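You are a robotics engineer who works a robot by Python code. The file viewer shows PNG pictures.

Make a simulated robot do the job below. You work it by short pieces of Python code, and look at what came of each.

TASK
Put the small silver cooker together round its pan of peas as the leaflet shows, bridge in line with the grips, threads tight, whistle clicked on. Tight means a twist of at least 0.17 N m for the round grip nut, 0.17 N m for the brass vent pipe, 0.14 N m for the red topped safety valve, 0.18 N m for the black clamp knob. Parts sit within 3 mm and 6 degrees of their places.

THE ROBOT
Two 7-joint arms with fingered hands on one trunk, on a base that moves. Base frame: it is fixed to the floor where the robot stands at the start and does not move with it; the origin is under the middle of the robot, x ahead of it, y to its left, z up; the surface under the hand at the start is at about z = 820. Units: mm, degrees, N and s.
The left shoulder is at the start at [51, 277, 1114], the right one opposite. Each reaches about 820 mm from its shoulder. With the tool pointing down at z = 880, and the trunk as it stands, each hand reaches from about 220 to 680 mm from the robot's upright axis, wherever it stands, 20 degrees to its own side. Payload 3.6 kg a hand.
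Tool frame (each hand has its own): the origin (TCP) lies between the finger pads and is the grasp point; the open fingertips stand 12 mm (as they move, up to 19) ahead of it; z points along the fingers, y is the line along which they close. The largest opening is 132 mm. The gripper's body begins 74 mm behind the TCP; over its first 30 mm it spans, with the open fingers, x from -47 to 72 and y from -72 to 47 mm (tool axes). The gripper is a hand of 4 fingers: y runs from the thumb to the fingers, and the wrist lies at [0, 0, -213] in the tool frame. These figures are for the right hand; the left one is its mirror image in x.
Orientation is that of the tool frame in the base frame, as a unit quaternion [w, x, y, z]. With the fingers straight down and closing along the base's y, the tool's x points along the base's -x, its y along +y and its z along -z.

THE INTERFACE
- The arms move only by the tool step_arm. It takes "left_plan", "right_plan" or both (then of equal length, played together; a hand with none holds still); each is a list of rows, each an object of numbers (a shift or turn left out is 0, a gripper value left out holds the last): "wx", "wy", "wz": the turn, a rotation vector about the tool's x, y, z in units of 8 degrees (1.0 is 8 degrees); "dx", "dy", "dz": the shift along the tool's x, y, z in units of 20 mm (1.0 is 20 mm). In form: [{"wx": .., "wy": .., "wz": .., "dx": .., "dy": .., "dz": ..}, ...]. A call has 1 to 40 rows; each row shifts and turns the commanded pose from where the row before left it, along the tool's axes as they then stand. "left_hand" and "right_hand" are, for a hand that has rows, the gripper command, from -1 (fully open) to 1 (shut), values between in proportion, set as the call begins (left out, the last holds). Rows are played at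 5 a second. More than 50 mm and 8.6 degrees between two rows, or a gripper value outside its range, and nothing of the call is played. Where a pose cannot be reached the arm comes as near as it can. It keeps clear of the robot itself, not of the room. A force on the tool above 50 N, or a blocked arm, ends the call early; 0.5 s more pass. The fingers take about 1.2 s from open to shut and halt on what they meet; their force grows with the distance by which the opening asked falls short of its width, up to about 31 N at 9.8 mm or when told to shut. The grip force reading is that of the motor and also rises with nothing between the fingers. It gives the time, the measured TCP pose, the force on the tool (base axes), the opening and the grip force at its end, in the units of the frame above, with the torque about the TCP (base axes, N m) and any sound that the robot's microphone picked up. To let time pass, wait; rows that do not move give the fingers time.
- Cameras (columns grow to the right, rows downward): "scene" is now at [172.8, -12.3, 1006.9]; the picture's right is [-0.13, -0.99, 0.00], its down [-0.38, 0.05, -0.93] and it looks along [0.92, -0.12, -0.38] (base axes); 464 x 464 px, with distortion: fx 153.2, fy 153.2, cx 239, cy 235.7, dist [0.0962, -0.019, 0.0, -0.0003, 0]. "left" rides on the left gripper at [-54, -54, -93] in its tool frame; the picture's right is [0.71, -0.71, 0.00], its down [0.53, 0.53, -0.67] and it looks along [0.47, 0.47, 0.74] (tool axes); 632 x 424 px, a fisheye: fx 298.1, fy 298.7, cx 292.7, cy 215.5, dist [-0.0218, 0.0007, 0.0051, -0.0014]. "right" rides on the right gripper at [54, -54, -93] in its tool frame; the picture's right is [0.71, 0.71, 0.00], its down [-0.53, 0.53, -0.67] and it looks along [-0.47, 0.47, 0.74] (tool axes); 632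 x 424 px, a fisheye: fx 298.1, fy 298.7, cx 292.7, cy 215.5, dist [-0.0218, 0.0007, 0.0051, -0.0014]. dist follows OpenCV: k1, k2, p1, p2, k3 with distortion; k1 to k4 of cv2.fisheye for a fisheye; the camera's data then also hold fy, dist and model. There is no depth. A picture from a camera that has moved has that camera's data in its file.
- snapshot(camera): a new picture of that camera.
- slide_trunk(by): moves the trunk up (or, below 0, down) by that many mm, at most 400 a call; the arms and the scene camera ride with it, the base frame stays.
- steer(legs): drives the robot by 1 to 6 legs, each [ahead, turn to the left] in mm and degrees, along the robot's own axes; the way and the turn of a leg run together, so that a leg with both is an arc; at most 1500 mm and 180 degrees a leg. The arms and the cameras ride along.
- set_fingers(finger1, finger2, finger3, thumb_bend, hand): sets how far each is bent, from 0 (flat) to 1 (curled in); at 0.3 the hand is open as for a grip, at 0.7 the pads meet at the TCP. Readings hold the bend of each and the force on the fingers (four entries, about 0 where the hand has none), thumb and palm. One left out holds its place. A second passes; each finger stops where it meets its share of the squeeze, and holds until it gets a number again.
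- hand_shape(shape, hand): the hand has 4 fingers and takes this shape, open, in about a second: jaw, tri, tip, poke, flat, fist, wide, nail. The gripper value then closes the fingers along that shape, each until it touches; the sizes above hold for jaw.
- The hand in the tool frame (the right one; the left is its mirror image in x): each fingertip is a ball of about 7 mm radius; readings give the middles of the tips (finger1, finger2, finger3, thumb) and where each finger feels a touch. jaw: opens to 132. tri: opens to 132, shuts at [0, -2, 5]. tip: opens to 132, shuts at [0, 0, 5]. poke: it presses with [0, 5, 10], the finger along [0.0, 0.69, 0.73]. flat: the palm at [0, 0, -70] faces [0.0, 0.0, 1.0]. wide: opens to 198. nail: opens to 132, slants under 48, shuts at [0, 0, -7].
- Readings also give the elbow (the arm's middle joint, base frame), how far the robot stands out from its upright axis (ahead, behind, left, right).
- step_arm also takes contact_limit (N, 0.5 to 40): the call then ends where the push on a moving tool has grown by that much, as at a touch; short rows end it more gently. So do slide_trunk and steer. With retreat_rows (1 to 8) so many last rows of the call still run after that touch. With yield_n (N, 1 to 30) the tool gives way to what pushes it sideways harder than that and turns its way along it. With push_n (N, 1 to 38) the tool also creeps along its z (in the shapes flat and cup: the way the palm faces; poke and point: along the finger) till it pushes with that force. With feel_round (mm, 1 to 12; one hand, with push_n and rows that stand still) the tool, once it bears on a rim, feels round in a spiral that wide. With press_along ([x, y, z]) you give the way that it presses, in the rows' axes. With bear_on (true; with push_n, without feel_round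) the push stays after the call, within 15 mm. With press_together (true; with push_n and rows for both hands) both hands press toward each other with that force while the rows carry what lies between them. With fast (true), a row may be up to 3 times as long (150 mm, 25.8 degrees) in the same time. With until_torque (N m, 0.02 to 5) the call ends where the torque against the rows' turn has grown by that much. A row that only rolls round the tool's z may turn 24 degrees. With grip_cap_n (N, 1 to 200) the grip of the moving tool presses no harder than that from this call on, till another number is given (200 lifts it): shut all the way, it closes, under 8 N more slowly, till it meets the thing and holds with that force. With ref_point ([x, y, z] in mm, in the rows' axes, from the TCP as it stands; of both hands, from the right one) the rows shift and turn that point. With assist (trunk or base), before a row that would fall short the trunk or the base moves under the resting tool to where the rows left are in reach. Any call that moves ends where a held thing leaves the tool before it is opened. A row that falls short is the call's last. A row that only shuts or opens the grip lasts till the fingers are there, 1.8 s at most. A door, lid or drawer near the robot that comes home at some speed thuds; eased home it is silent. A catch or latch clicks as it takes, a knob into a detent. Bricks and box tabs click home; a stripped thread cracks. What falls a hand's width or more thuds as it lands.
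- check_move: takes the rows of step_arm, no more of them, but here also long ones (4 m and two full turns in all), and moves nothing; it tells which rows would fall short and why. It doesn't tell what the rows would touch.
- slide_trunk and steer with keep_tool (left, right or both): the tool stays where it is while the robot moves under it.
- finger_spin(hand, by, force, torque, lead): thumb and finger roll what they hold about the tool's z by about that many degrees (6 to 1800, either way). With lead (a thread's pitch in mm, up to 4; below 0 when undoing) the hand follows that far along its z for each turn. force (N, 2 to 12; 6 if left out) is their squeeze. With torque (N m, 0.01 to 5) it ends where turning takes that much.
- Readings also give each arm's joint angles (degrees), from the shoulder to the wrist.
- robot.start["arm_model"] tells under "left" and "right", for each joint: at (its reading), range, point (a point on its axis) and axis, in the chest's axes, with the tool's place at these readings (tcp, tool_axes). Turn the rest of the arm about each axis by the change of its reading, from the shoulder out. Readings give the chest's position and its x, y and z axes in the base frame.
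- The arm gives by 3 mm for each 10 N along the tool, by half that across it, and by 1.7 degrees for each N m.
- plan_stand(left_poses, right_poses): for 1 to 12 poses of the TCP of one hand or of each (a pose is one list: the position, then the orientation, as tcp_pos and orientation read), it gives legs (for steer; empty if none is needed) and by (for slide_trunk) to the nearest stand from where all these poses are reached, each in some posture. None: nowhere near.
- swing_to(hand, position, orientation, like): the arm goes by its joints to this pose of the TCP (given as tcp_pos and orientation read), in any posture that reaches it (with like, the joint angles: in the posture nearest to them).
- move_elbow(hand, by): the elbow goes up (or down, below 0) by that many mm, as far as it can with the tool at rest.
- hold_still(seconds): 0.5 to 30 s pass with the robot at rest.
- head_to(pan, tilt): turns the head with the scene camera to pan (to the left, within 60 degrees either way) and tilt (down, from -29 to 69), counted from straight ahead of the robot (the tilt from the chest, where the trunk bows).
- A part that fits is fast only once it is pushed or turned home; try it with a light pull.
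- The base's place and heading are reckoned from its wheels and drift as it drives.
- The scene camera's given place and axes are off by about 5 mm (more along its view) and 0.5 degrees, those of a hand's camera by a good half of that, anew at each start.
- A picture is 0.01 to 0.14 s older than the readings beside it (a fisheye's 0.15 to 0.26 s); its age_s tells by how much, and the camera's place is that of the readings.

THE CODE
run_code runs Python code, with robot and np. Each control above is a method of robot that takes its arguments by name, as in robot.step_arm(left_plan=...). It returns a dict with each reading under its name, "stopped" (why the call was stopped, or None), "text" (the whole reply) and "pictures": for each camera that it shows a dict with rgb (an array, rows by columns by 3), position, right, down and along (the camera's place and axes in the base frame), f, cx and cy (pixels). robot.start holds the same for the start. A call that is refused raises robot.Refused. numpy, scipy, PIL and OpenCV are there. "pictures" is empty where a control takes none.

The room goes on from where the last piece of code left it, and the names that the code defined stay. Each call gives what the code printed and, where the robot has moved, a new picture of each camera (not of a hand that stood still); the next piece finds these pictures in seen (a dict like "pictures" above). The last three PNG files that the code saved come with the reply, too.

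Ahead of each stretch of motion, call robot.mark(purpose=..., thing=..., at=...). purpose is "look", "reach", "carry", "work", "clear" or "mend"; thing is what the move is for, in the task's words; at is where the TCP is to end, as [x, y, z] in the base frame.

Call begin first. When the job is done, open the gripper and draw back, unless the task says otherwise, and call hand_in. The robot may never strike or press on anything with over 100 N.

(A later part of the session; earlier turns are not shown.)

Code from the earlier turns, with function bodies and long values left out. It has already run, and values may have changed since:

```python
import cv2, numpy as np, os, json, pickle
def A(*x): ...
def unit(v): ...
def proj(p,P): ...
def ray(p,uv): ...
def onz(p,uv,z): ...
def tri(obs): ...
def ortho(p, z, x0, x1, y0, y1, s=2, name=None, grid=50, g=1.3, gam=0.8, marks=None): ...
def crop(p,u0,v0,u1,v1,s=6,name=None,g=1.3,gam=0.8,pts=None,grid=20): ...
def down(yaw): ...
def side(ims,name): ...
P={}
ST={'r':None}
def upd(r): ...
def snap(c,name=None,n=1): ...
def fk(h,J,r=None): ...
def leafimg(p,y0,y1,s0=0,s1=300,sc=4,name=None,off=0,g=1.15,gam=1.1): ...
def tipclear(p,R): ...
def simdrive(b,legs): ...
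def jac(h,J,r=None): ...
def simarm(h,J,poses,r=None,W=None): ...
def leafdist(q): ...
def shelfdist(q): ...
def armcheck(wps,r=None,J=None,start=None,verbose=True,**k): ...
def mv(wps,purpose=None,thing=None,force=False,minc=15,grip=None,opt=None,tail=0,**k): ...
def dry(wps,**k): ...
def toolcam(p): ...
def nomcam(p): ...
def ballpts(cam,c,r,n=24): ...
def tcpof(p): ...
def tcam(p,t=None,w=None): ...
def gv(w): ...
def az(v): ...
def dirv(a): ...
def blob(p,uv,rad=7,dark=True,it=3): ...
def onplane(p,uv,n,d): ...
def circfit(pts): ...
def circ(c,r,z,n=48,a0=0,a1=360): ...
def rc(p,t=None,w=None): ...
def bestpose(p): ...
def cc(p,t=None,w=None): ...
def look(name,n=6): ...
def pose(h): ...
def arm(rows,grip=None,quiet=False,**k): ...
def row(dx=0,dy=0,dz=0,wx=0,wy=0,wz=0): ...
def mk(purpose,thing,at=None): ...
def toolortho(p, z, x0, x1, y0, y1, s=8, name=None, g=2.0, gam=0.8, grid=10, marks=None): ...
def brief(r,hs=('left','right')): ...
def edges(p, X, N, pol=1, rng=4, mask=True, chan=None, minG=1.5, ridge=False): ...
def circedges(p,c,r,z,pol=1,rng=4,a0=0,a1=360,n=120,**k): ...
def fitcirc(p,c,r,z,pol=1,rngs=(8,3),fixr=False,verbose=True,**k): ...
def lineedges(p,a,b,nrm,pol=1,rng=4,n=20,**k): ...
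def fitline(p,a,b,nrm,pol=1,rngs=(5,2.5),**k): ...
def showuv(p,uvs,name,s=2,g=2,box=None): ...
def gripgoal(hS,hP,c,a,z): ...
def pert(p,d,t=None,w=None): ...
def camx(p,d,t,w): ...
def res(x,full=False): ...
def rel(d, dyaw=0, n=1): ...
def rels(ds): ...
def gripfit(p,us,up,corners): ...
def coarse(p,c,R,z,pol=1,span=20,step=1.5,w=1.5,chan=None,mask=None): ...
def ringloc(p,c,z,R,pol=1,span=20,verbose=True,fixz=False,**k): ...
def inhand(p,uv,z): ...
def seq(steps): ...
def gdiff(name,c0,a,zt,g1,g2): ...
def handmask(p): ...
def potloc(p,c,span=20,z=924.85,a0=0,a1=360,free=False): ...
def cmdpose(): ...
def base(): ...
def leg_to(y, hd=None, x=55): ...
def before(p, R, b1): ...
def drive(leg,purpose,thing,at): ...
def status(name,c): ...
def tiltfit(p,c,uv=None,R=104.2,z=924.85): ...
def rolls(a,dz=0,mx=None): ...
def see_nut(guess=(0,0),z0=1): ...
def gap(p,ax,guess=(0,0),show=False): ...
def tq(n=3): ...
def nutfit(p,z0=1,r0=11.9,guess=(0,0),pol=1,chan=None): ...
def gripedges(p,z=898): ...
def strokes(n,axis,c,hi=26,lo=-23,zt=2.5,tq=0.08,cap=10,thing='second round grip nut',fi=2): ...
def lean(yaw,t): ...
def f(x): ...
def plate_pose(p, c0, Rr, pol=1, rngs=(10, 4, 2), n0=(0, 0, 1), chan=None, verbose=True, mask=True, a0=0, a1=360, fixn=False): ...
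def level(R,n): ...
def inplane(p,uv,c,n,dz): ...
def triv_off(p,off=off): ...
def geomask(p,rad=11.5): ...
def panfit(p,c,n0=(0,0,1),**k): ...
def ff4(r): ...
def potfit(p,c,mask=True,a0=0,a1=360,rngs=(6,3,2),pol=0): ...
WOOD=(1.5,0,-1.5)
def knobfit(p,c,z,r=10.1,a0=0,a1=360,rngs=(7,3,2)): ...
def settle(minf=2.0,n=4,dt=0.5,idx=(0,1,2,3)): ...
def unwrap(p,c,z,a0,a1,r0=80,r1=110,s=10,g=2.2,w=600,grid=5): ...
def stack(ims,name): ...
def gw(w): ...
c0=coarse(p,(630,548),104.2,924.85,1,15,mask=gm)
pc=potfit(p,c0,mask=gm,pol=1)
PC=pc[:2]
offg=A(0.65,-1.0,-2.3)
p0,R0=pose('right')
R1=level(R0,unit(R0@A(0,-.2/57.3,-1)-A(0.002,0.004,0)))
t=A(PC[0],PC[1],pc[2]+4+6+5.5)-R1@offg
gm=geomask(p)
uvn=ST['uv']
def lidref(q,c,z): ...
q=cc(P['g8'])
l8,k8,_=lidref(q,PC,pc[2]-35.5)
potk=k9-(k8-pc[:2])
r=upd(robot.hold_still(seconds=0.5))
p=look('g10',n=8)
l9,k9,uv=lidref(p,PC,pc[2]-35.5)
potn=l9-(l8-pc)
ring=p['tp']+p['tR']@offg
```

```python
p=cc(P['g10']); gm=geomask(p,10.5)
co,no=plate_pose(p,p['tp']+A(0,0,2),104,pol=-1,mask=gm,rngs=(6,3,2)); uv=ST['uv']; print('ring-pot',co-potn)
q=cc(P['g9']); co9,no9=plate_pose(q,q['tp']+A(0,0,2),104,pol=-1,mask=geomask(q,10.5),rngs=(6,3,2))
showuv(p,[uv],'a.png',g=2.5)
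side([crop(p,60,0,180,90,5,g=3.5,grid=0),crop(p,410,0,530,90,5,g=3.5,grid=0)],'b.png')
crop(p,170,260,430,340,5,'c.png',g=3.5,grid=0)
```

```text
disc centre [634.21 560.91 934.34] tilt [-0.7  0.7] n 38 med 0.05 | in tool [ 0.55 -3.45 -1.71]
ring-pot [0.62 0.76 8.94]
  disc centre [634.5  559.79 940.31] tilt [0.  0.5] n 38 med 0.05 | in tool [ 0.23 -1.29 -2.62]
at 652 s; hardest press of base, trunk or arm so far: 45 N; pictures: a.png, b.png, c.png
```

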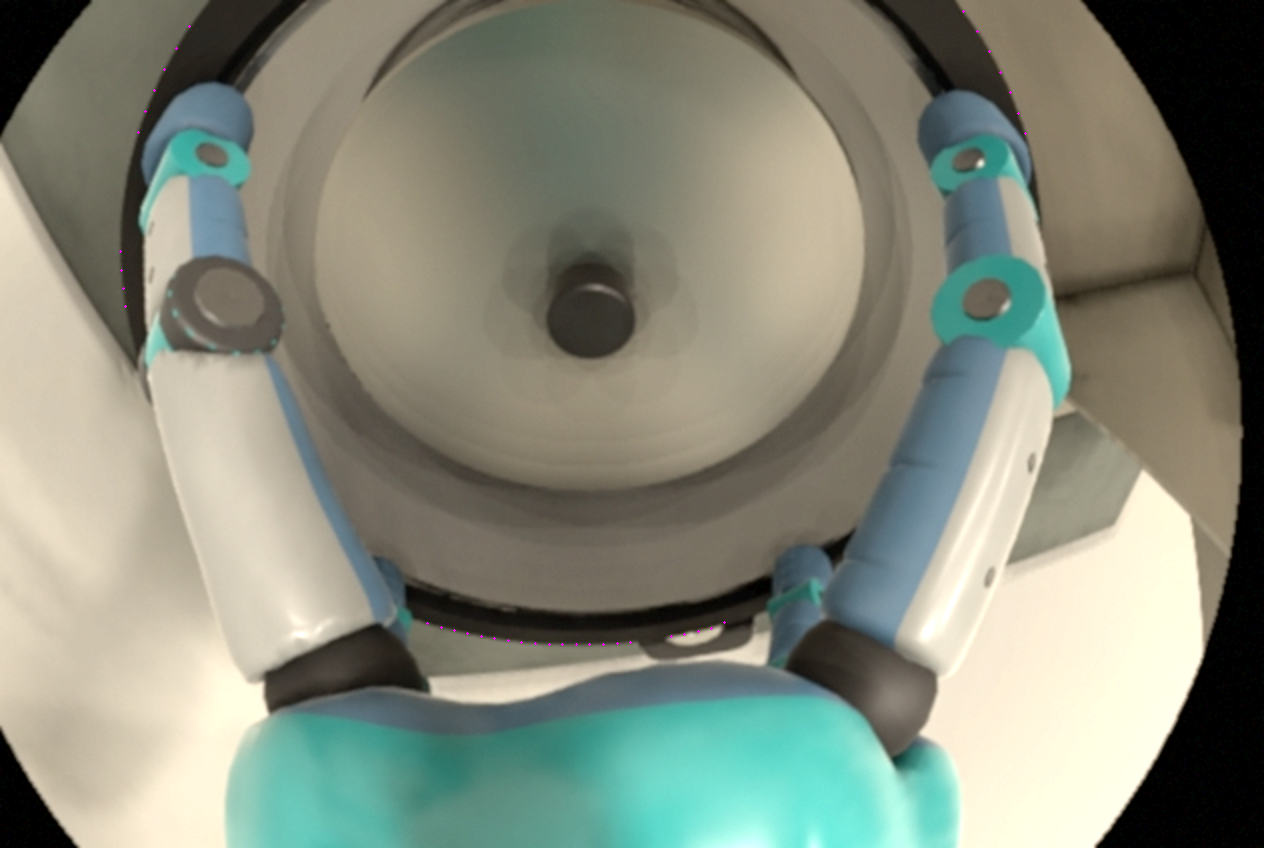

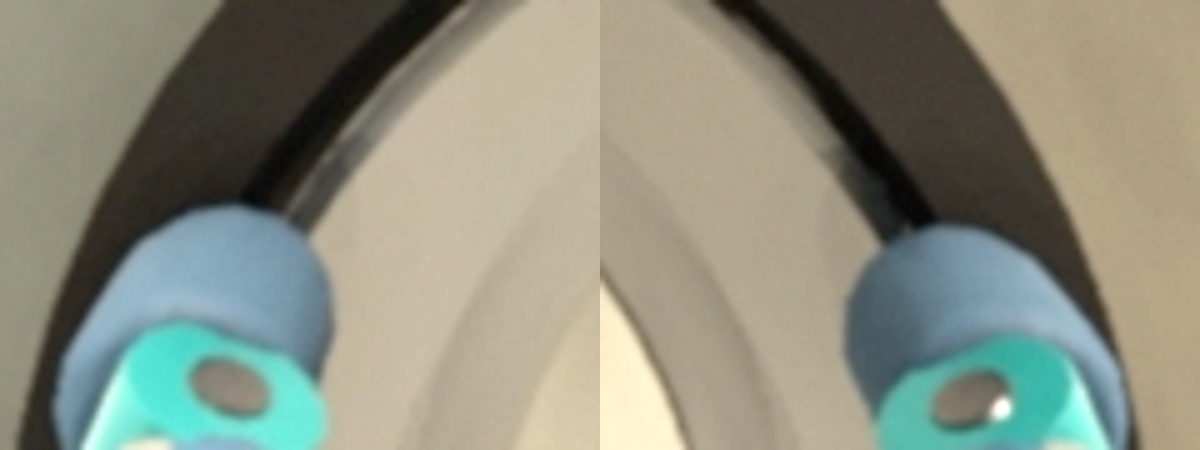

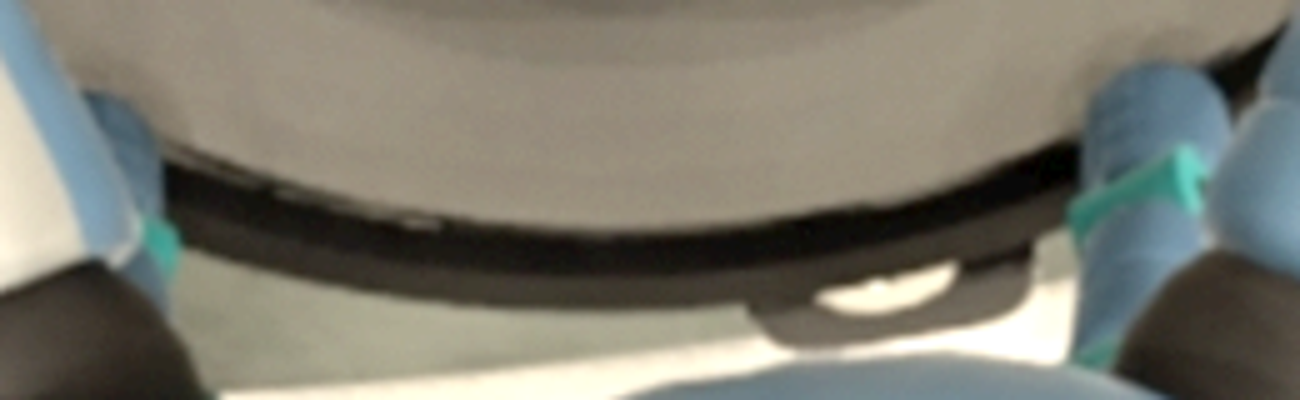

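```python
mk('clear','gasket ring')
r=arm([row(),row()],grip=gw(130))
p=look('g11',n=8); gm=geomask(p,10.5); l9,k9,uv=lidref(p,PC,pc[2]-35.5); potn=l9-(l8-pc)
co,no=plate_pose(p,potn+A(0,0,5.5),104,pol=-1,mask=gm,rngs=(8,3,2)); uv=ST['uv']; print('ring-pot',co-potn)
showuv(p,[uv],'a.png',g=2.5)
```

```text
t 652.6 base [29.8, 191.3, 91.2] trunk -504.0
  right p [633.2, 564.6, 932.1] yaw 29.2 tilt [0. 0.] F [0.0, -1.5, 2.5] T [0.26, 0.17, -0.08] w 139.3 g 0.1 wide
     ff [0.0, 8.8, 0.1, 0.1, 0.0, 0.0] tips [[74.0, -0.7, 5.4], [-0.1, 82.1, 0.1], [-72.9, -0.5, 4.9], [-0.2, -76.6, 4.4]] J [ 12  85 -20  87  86 -80 -26] elb z 1199.4
  >> left_mean force: [-0.15, 0.05, -0.02]
  >> right_mean force: [0.05, 0.14, 2.91]
  >> right_touch: [-, [2.0, 86.5, 2.5], -, -]
  look g11 tcp [633.1 564.1 932.8] yaw 29.2 tilt [ 0. -0.]
  lid [632.48 559.71] z 890.8 rms 0.19 knob [632.68 560.3 ]
  disc centre [634.7  560.03 930.85] tilt [-0.   0.1] n 53 med 0.04 | in tool [ 0.64 -4.35  1.92]
ring-pot [1.34 1.27 4.3 ]
at 653 s; hardest press of base, trunk or arm so far: 45 N; pictures: scene, right, a.png
```

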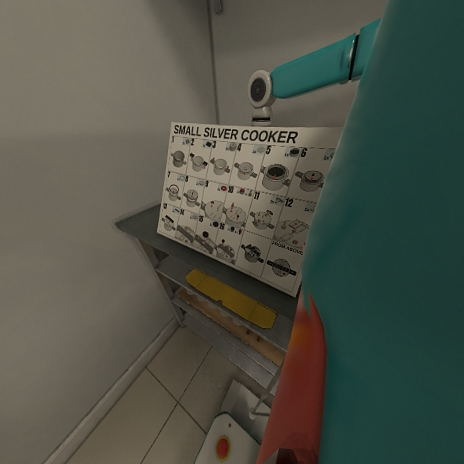

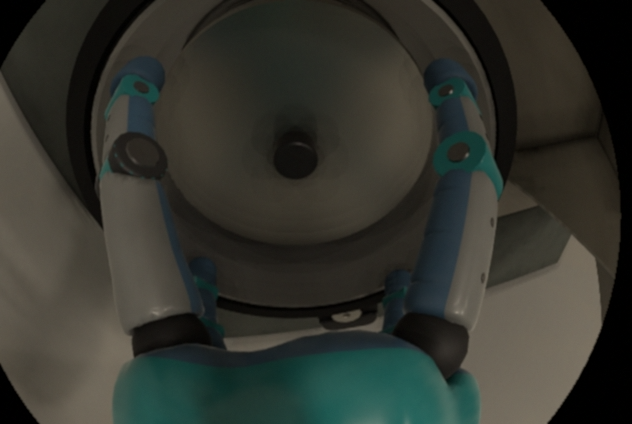

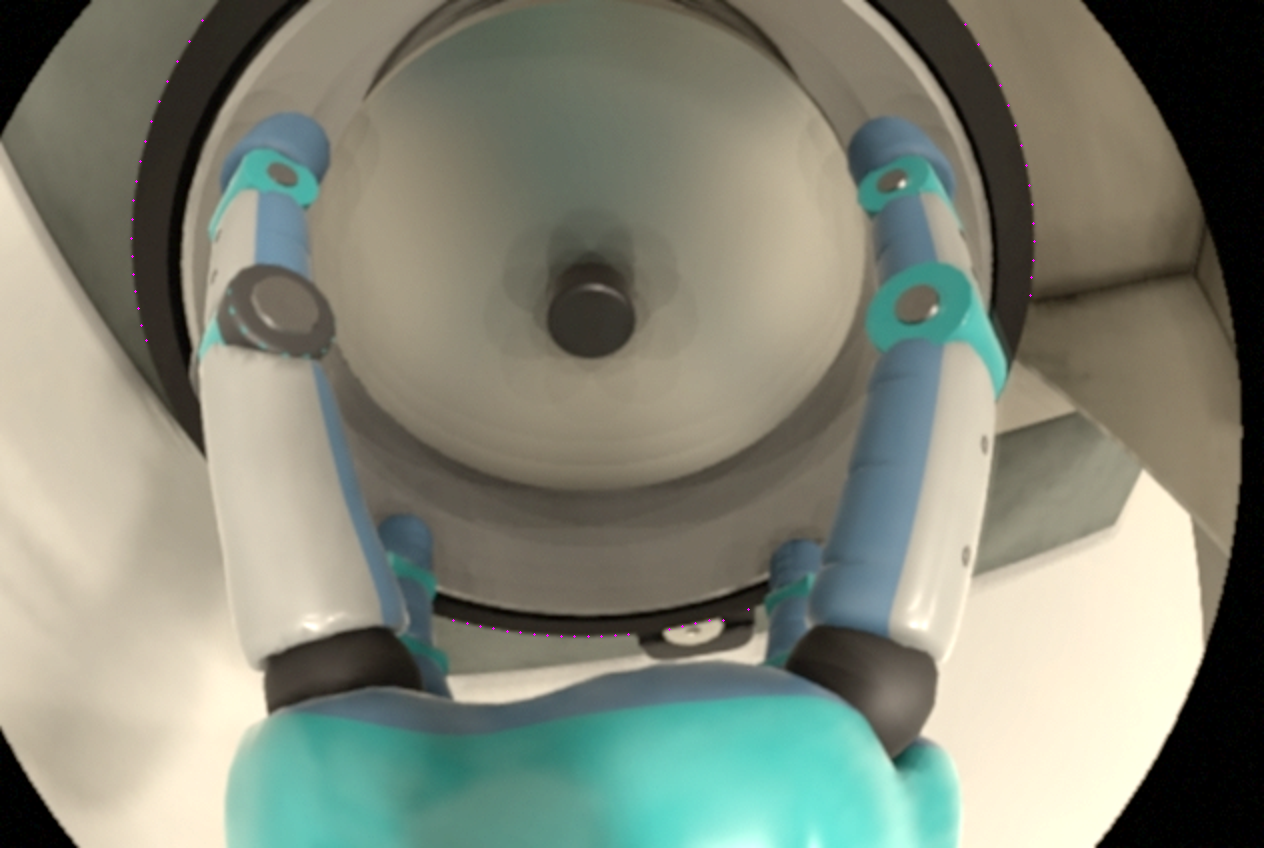

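```python
p0,R0=pose('right')
r=mv([(p0+A(0,-1,25),None),(A(655,515,990),down(20))],'clear','gasket ring',step=25,blend=15)
if r['stopped'] and pose('right')[0][2]<950:
    r=mv([(p0+A(0,-1,25),None),(A(655,515,990),down(20))],'clear','gasket ring',step=25,blend=15)
p=look('pot10',n=8); gm=geomask(p)
l10,k10,uv=lidref(p,PC,pc[2]-35.5)
co,no=plate_pose(p,l10+A(.9,-.9,41),104,pol=0,mask=gm,rngs=(4,2)); uv=ST['uv']; print('ring-lid',co-l10)
cn,nn=plate_pose(p,l10+A(.9,-.9,39.5),92.2,pol=1,mask=gm,rngs=(3,2)); uvn=ST['uv']; print('neck-lid',cn-l10)
showuv(p,[uv,uvn],'a.png',g=2.5)
unwrap(p,co,co[2],90,450,w=1300,g=3).save('b.png')
```

```text
clear: shelf 134 leaflet arm 66 hand 81 | elbow z 1204..1293 end [ 618.  242. 1293.] J [-12. 103.  -7.  92. 103. -70. -22.] err 0.0
t 654.5 base [29.8, 191.4, 91.2] trunk -504.0
  right p [654.1, 515.2, 986.8] yaw 19.8 tilt [ 0.1 -0.1] F [0.8, -0.8, -0.6] T [0.04, -0.01, 0.0] w 130.3 g 0.0 wide
     ff [0.0, 0.1, 0.0, 0.1, 0.1, 0.1] tips [[72.8, -0.4, 5.1], [0.2, 71.0, 4.7], [-70.6, -0.2, 4.9], [0.0, -72.6, 5.1]] J [-13 104  -7  93 104 -70 -21] elb z 1291.6
  look pot10 tcp [654.1 515.  987.1] yaw 19.9 tilt [ 0.1 -0.1]
  lid [626.25 539.09] z 909.9 rms 0.42 knob [633.95 538.69]
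  disc centre [627.15 538.19 950.85] tilt [0.2 0.8] n 1 med 0.00 | in tool [17.45 31.1  36.11]
ring-lid [ 0.9 -0.9 41. ]
  disc centre [627.15 538.19 949.35] tilt [0.3 0.3] n 1 med 0.00 | in tool [17.46 31.1  37.61]
neck-lid [ 0.9 -0.9 39.5]
at 654 s; hardest press of base, trunk or arm so far: 45 N; pictures: scene, right, a.png, b.png
```

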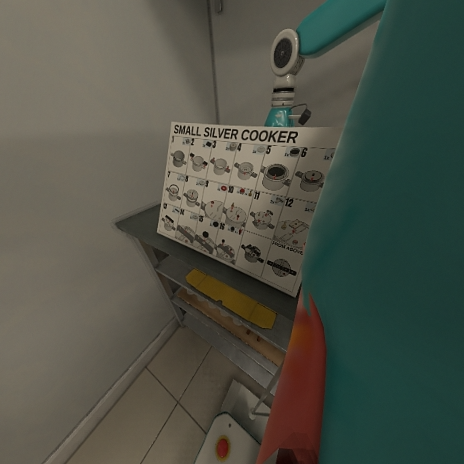

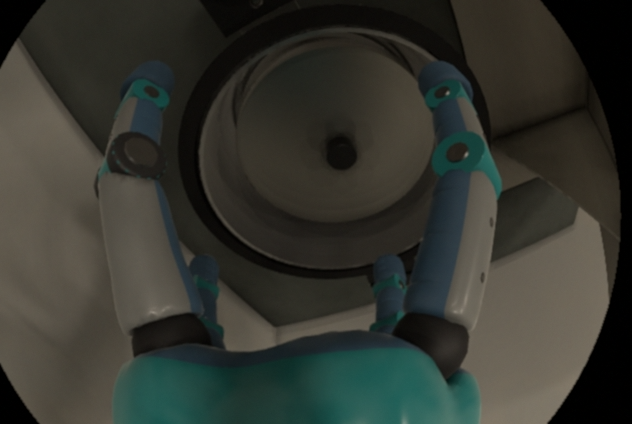

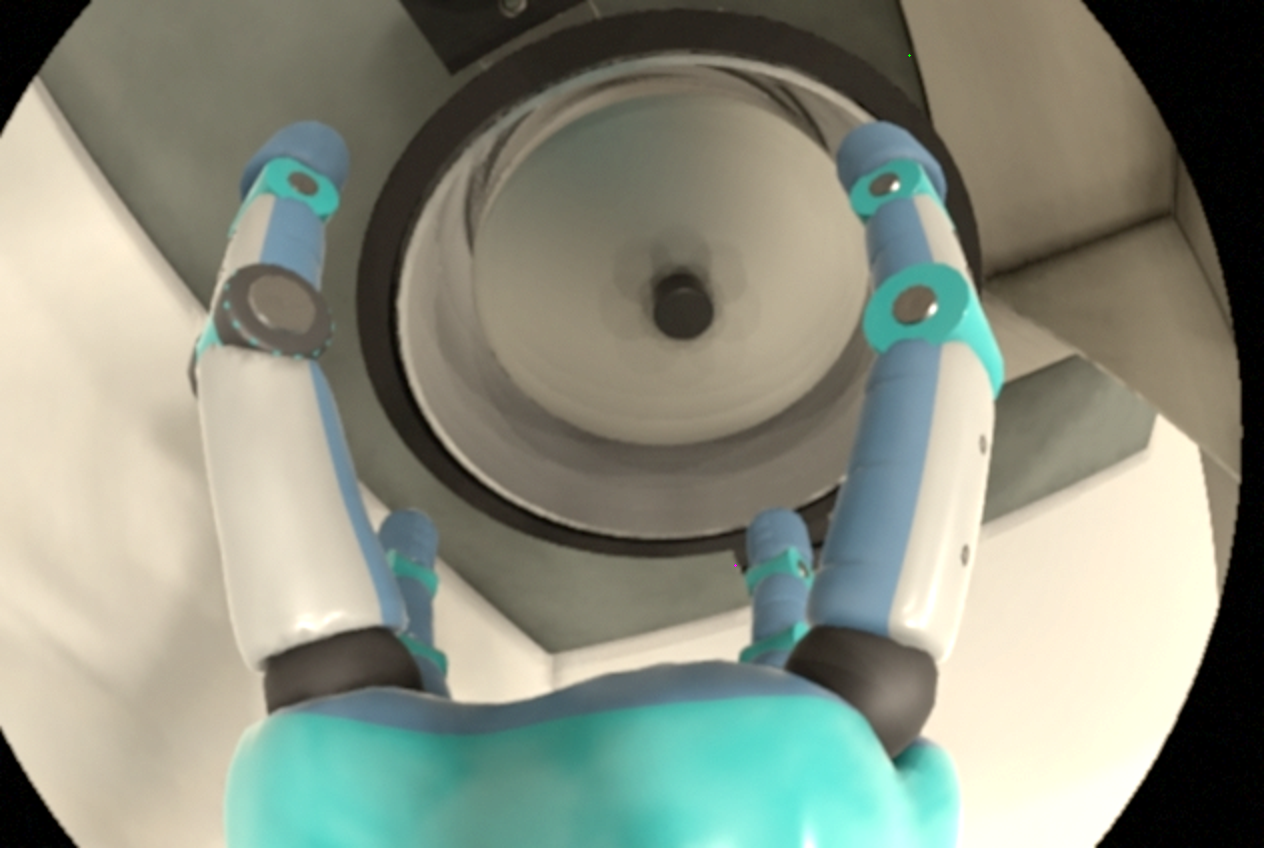

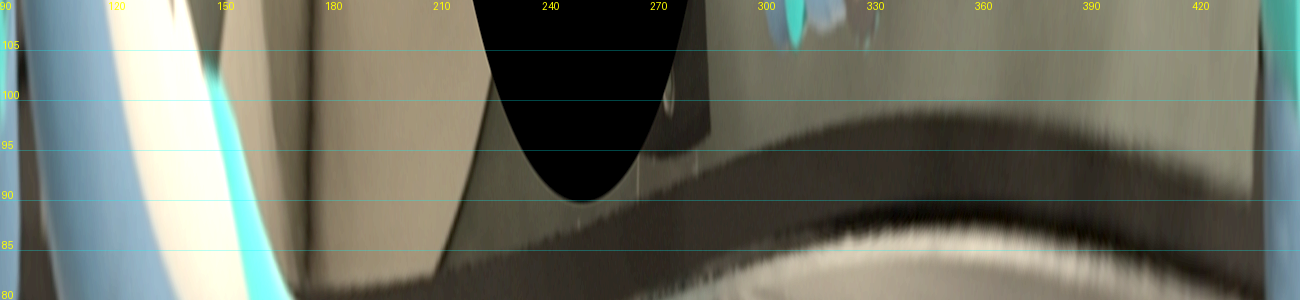

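```python
p=cc(P['pot10']); gm=geomask(p)
c0=coarse(p,PC,104,930.5,-1,20,mask=gm); print(c0)
co,no=plate_pose(p,(c0[0],c0[1],930.5),104,pol=-1,mask=gm,rngs=(4,2)); uv=ST['uv']
l10,k10,uvl=lidref(p,co[:2]+A(-1,0),co[2]-41); print('ring-lid',co-l10)
cn,nn=plate_pose(p,co+A(0,0,-1.5),92.2,pol=1,mask=gm,rngs=(3,2)); uvn=ST['uv']; print('ring-neck',co-cn)
showuv(p,[uv,uvn,uvl],'a.png',g=2.5)
unwrap(p,co,co[2],90,450,w=1300,g=3).save('b.png')
```

```text
[638.24 551.5 ]
  disc centre [638.34 551.7  930.61] tilt [0.3 0.1] n 91 med 0.06 | in tool [ 2.37 40.06 56.34]
  lid [635.93 553.  ] z 889.0 rms 0.17 knob [636.24 552.76]
ring-lid [ 2.4  -1.3  41.59]
  disc centre [637.2  552.83 928.98] tilt [0.1 0.4] n 91 med 0.05 | in tool [ 3.05 41.51 57.96]
ring-neck [ 1.14 -1.13  1.63]
at 654 s; hardest press of base, trunk or arm so far: 45 N; pictures: a.png, b.png
```

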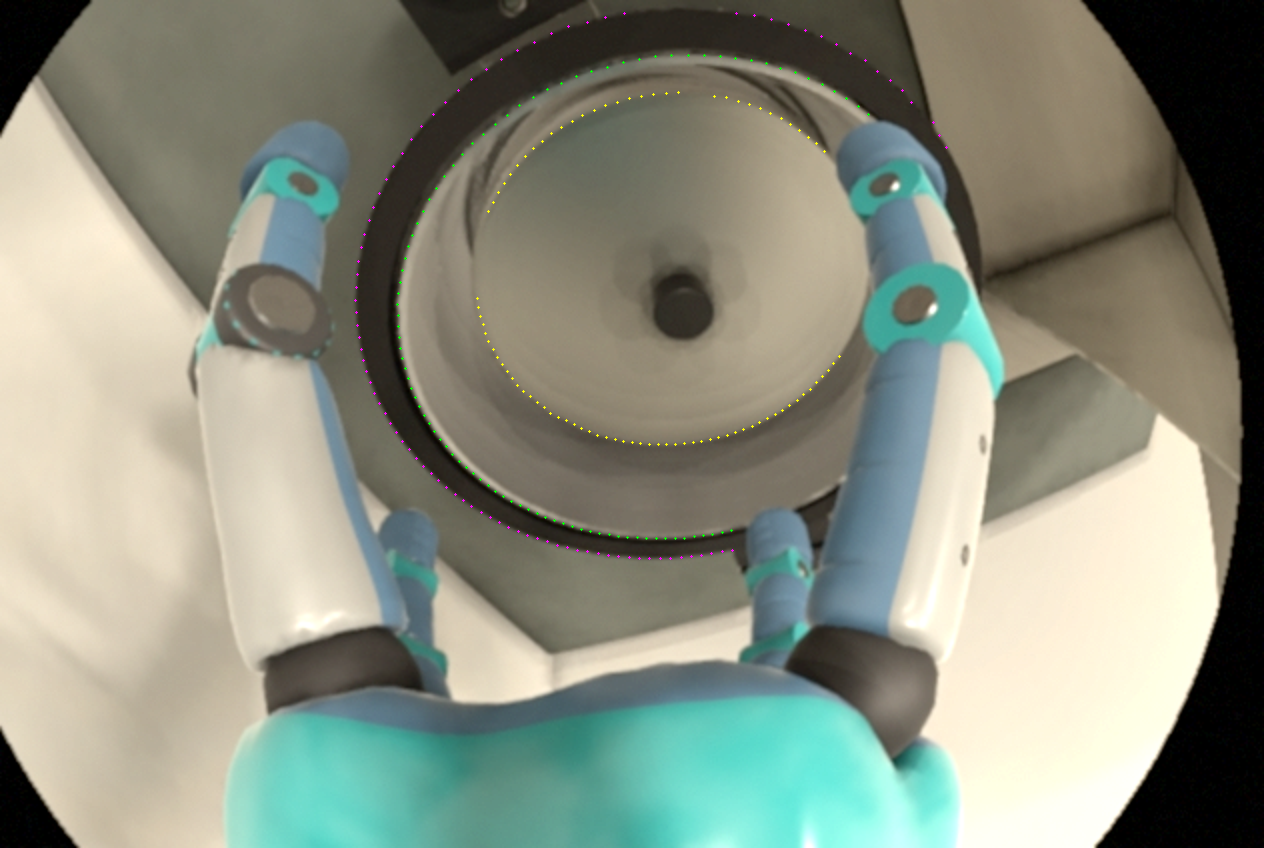

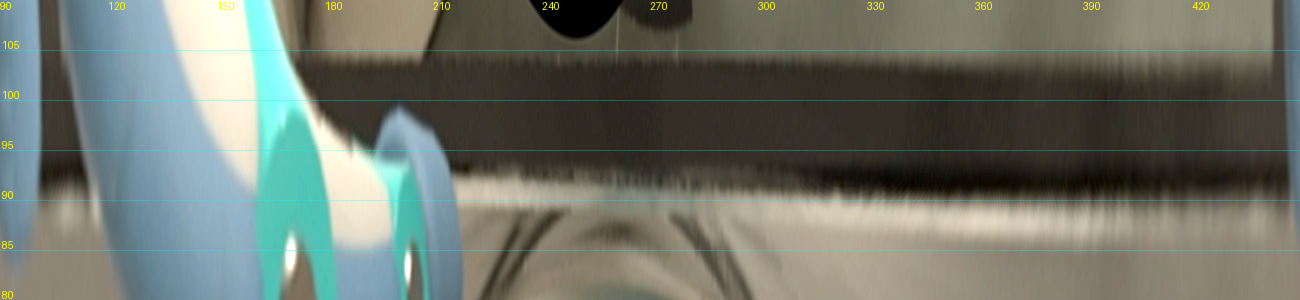

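```python
PC=A(637.3,552.7)
r=drive([-470.,-1.5],'reach','big lid',[572,82,872])
r=upd(robot.hand_shape(shape='jaw',hand='right'))
r=upd(robot.hold_still(seconds=0.5))
p=look('L0',n=8); s=snap('scene','s11',6)
crop(p,0,0,632,424,2,'a.png',g=1.4,grid=0)
ortho(p,845,420,820,-100,260,3,'b.png',g=1.4)
```

```text
t 657.8 base [42.5, -277.0, 89.5] trunk -504.0
  right p [675.0, 29.0, 987.9] yaw 18.2 tilt [ 0.1 -0.2] F [0.4, 0.1, 0.7] T [0.01, 0.0, -0.02] w 130.3 g 0.1 wide
     ff [0.1, 0.1, 0.0, 0.1, 0.1, 0.0] tips [[72.8, -0.4, 5.1], [0.2, 71.0, 4.7], [-70.6, -0.2, 4.9], [0.0, -72.6, 5.1]] J [-13 104  -7  93 104 -70 -22] elb z 1293.9
  look L0 tcp [674.1  28.6 987.1] yaw 18.2 tilt [ 0.2 -0.2]
at 659 s; hardest press of base, trunk or arm so far: 45 N; pictures: scene, right, left, a.png, b.png
```

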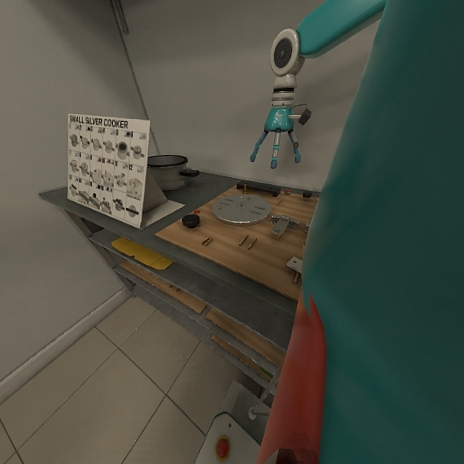

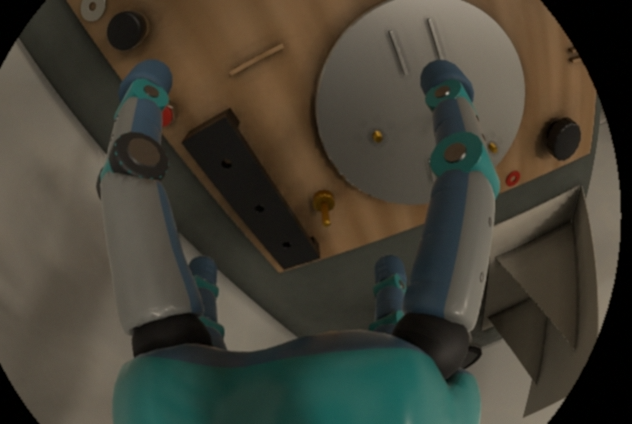

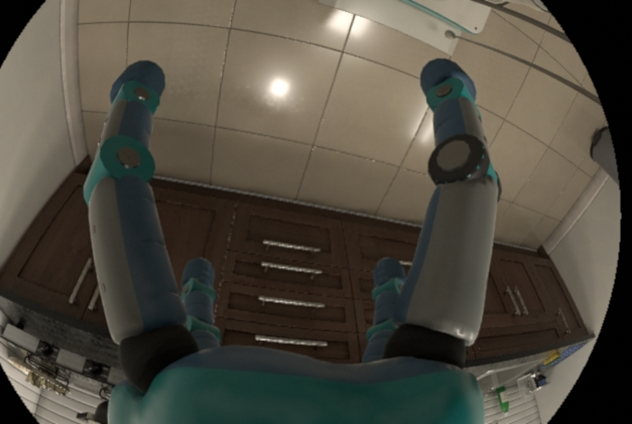

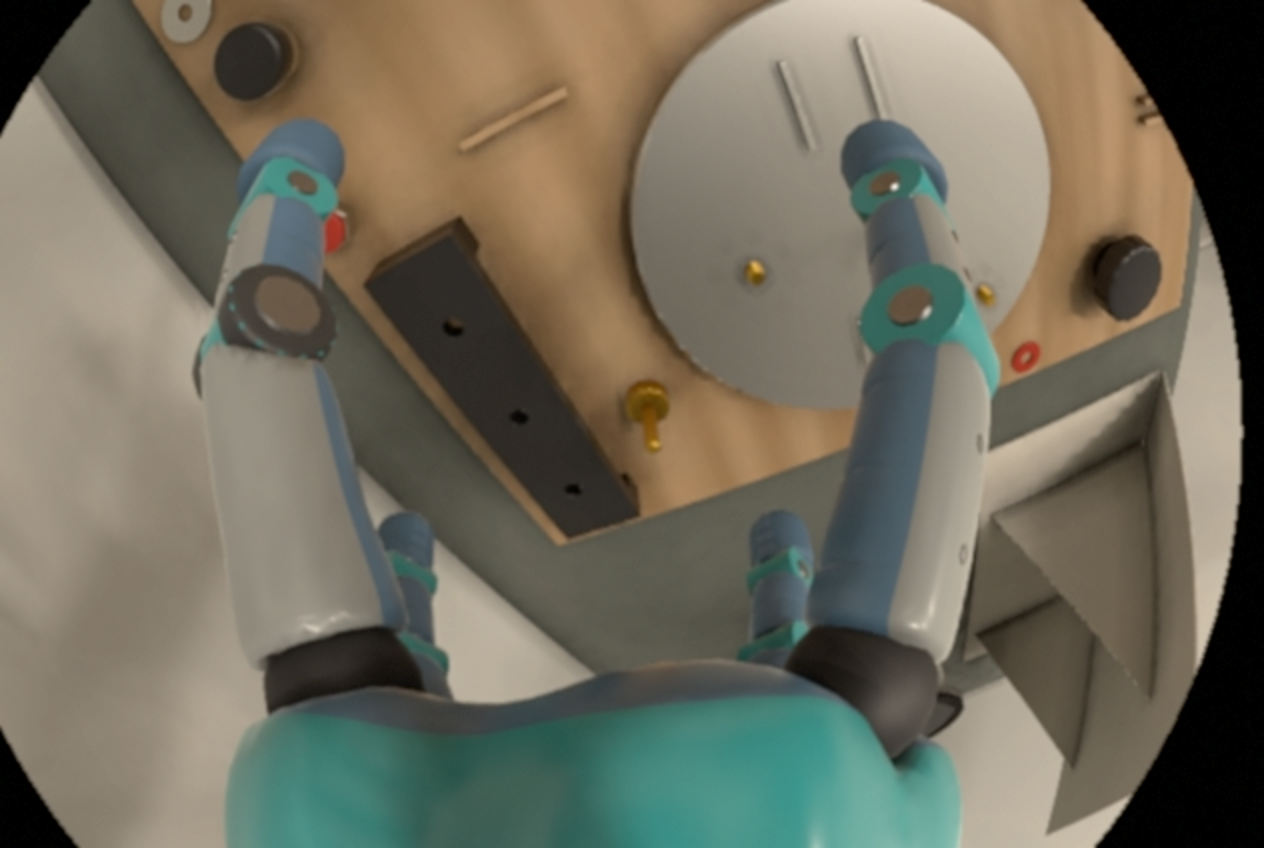

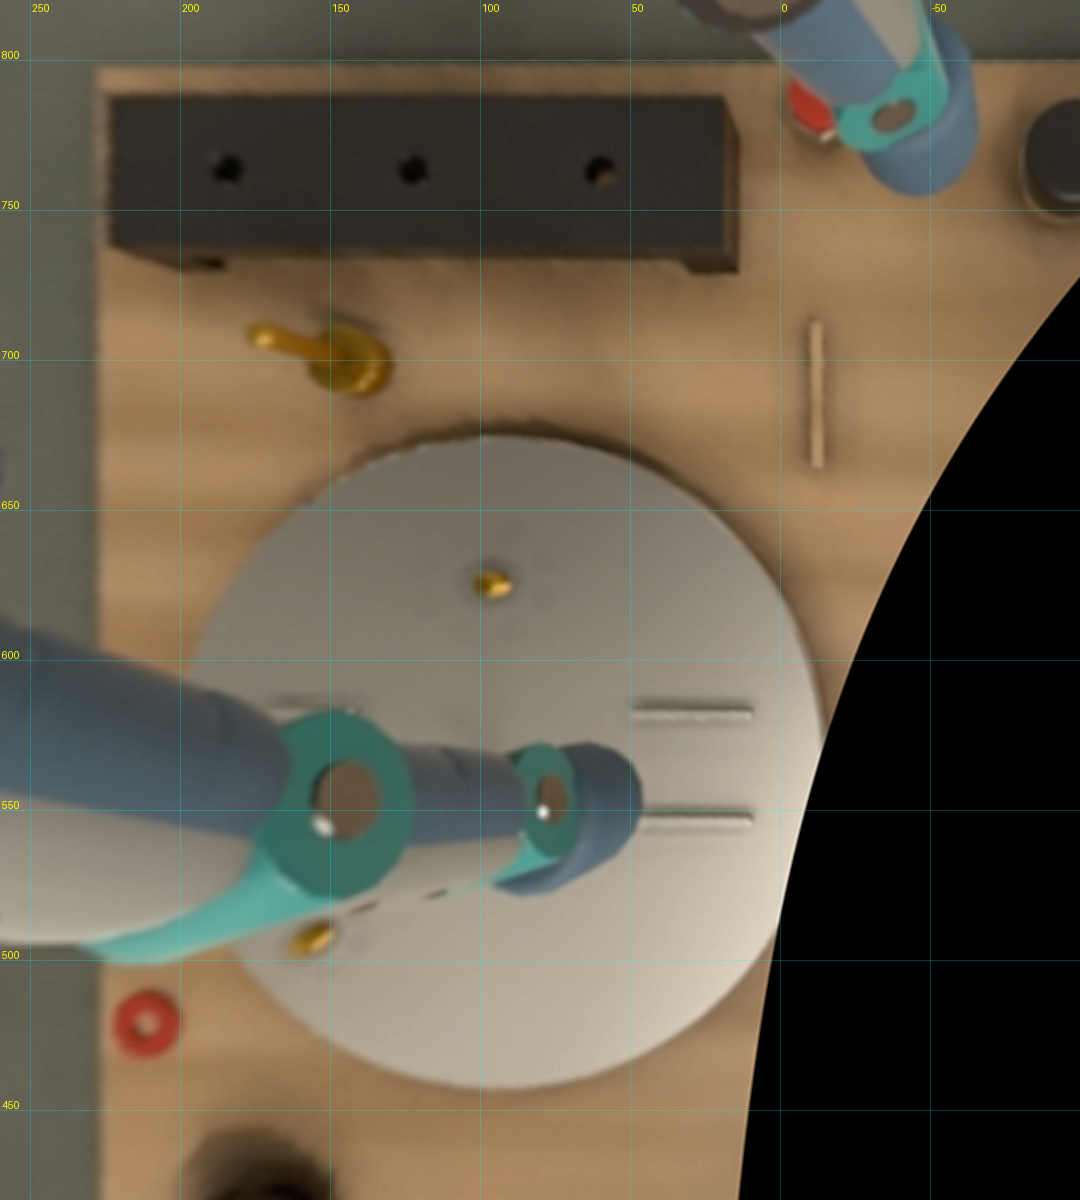

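```python
p=cc(P['L0']); gm=geomask(p)
for z in (840,845,850): c,r_,uv=fitcirc(p,(566,93),109,z,-1,rngs=(8,3,2),chan=WOOD,mask=gm)
R0=down(-25)
r=mv([(A(572,85,960),R0),(A(566,93,920),R0)],'reach','big lid',grip=gv(34),step=30)
p=look('L1',n=8); gm=geomask(p)
for z in (840,845,850): c,r_,uv=fitcirc(p,(566,93),109,z,-1,rngs=(8,3,2),chan=WOOD,mask=gm)
showuv(p,[uv],'a.png',g=1.3)
```

```text
circle [563.6   96.23] r 110.67 z 840 n 78 inl 74 med 0.23
  circle [565.18  93.39] r 108.38 z 845 n 78 inl 74 med 0.23
  circle [566.77  90.55] r 106.10 z 850 n 78 inl 74 med 0.23
clear: shelf 145 leaflet arm 143 hand 153 | elbow z 1176..1282 end [ 625. -187. 1177.] J [ 17.  80. -25.  99.  80. -82.  43.] err 0.0
t 661.9 base [42.5, -276.8, 89.6] trunk -504.0
  right p [566.8, 92.9, 920.7] yaw -24.8 tilt [-0.1 -0.3] F [-0.2, 0.2, -0.1] T [0.0, -0.03, -0.02] w 32.9 g 0.1 jaw
     ff [0.0, 0.0, 0.0, 0.1, 0.0, 0.0] tips [[22.8, 0.2, 5.3], [0.3, 23.3, 5.2], [-23.2, -0.2, 6.0], [-0.6, -24.1, 6.4]] J [ 17  80 -25  99  80 -83  43] elb z 1175.7
  look L1 tcp [566.   92.7 919.7] yaw -24.9 tilt [-0.  -0.3]
  circle [567.89  94.92] r 111.71 z 840 n 48 inl 48 med 0.08
  circle [565.77  94.05] r 108.51 z 845 n 48 inl 48 med 0.08
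  circle [563.64  93.19] r 105.32 z 850 n 48 inl 48 med 0.08
at 662 s; hardest press of base, trunk or arm so far: 45 N; pictures: scene, right, a.png
```

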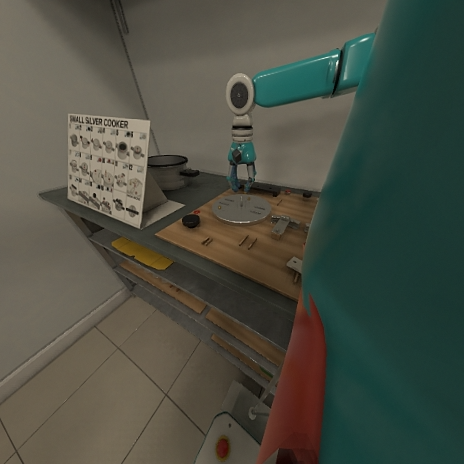

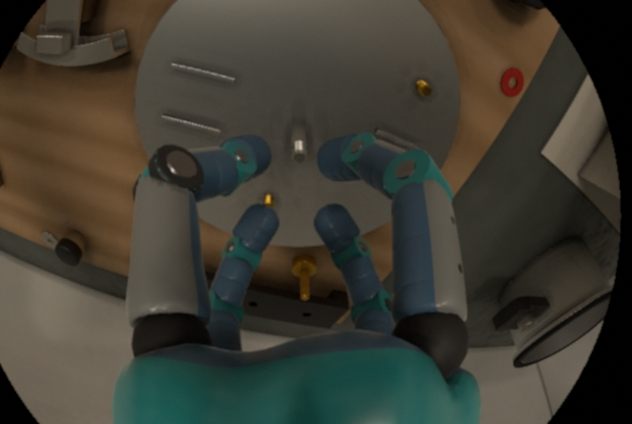

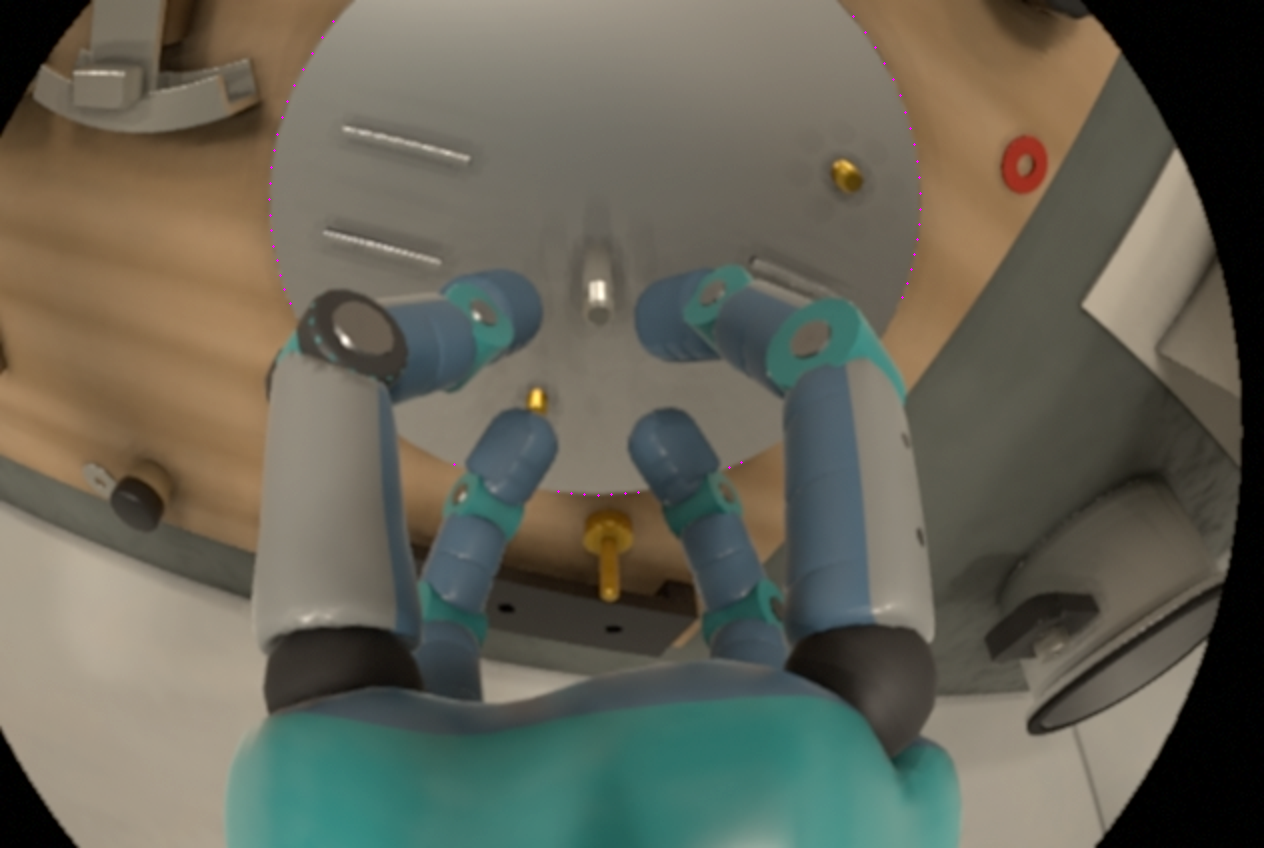

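```python
p=cc(P['L1']); q=cc(P['L0'])
c,r_,uv=fitcirc(p,(566,93),108,845.7,-1,rngs=(3,2),chan=WOOD,mask=geomask(p)); LC=c
def zon(p,uv,xy):
    r=ray(p,A(uv)); o=p['position']; t=((A(xy[:2])-o[:2])@r[:2])/(r[:2]@r[:2]); X=o+r*t; return X
print('stud top',zon(p,(299.2,157.3),LC))
print('valve nipple top',tri([(p,(424.5,89.5)),(q,(493.5,148.2))]))
for nm,uv in (('rail a0',(171,63.8)),('rail a1',(234,79.3)),('rail b0',(161.5,115.5)),('rail b1',(220,130.5)),('rail c0',(376,131))):
    print(nm,(onz(p,A(uv),848.5)[:2]-LC).round(1))
side([crop(p,275,110,325,175,10,g=1.5,grid=10,pts=np.r_[circ(LC,4,845.7,16),circ(LC,4,880,16)]),crop(p,400,65,450,115,10,g=1.5,grid=10),crop(p,245,180,295,230,10,g=1.5,grid=10)],'a.png')
side([crop(p,280,245,330,310,10,g=1.8,grid=10),crop(q,300,180,350,240,10,g=1.8,grid=10),crop(q,360,115,400,155,10,g=1.5,grid=10)],'b.png')
crop(p,0,0,150,90,8,'c.png',g=1.6,grid=0)
```

```text
circle [565.47  93.93] r 108.07 z 845.7 n 48 inl 48 med 0.08
stud top [565.42  94.04 883.21]
valve nipple top (array([509.54, 152.18, 852.13]), [0.99, 0.57])
rail a0 [-18.2 -85. ]
rail a1 [-18.2 -45.6]
rail b0 [ 16.9 -85.4]
rail b1 [ 16.7 -45.5]
rail c0 [-16.9  45.8]
at 662 s; hardest press of base, trunk or arm so far: 45 N; pictures: a.png, b.png, c.png
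```

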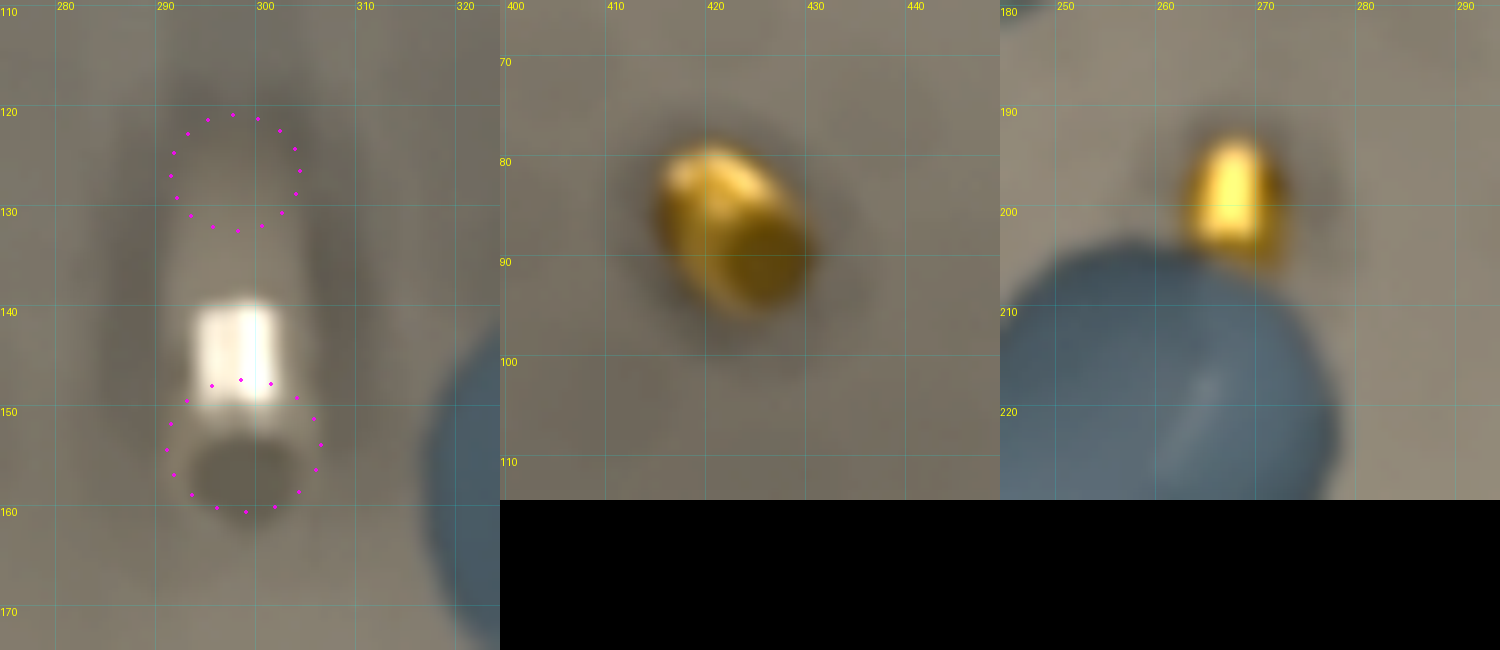

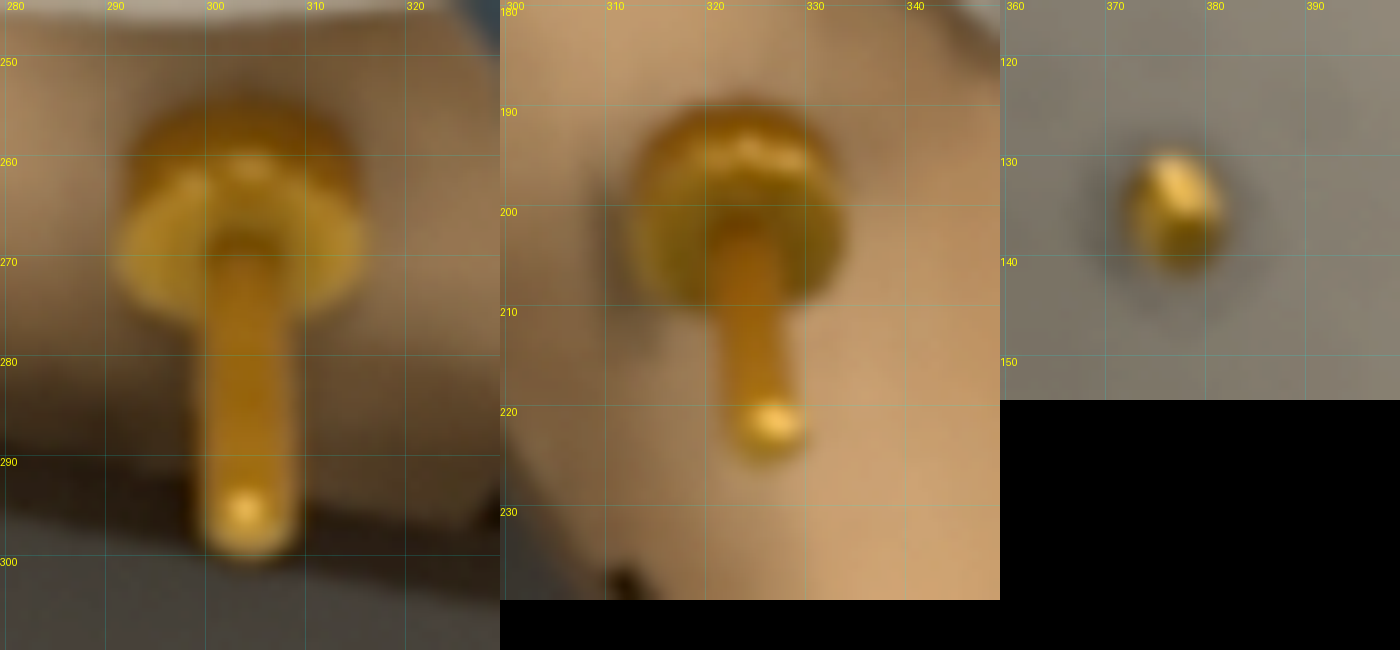

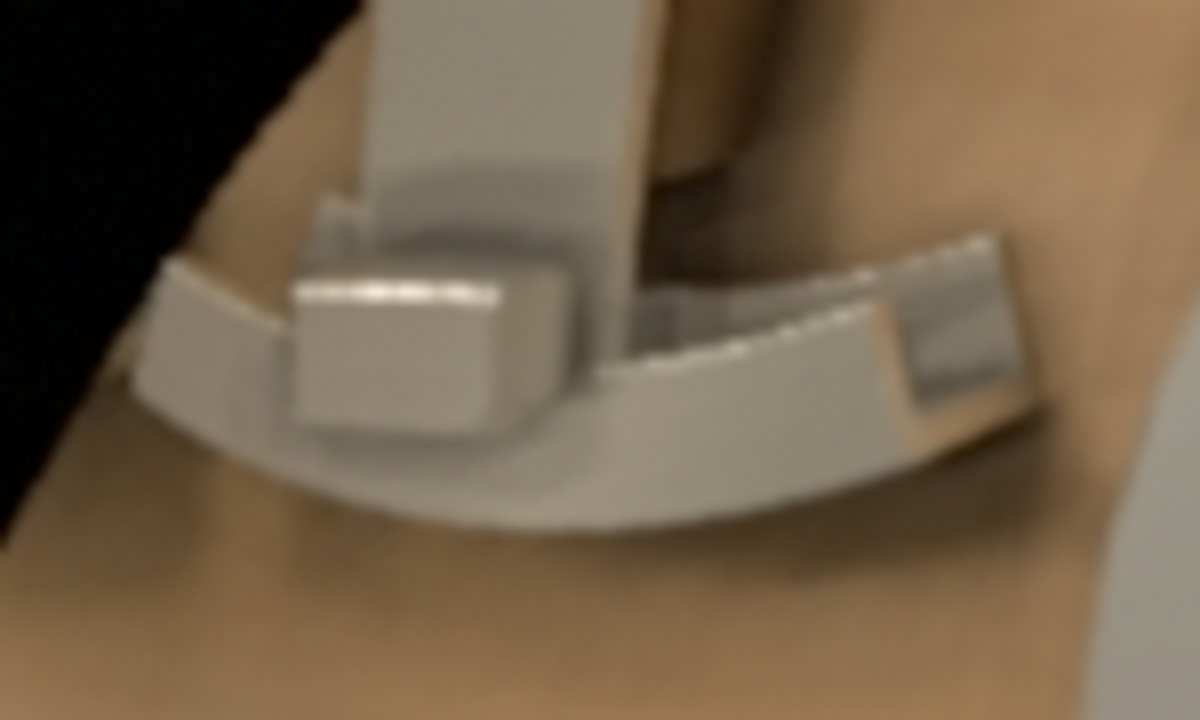

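```python
ims=[]
for k,c_ in (('gA3',(582,85)),('gB3',(580,85)),('pl2',(566,90)),('pn3',(572,92)),('g4',(565,92))):
    q=cc(P[k]); X=circ(c_,108,845,36); uv=proj(q,X); print(k,uv.min(0).round(),uv.max(0).round())
side([crop(cc(P['pl2']),440,210,600,370,5,g=1.5,grid=0),crop(cc(P['pn3']),450,285,570,385,5,g=1.5,grid=0)],'a.png')
crop(cc(P['gA3']),0,0,632,424,2,'b.png',g=1.6,grid=0)
crop(cc(P['gB3']),0,0,632,424,2,'c.png',g=1.6,grid=0)
```

```text
gA3 [127. 308.] [361. 393.]
gB3 [420. 240.] [603. 365.]
pl2 [344. 253.] [554. 371.]
pn3 [407. 312.] [535. 376.]
g4 [378. 349.] [513. 398.]
at 662 s; hardest press of base, trunk or arm so far: 45 N; pictures: a.png, b.png, c.png
```

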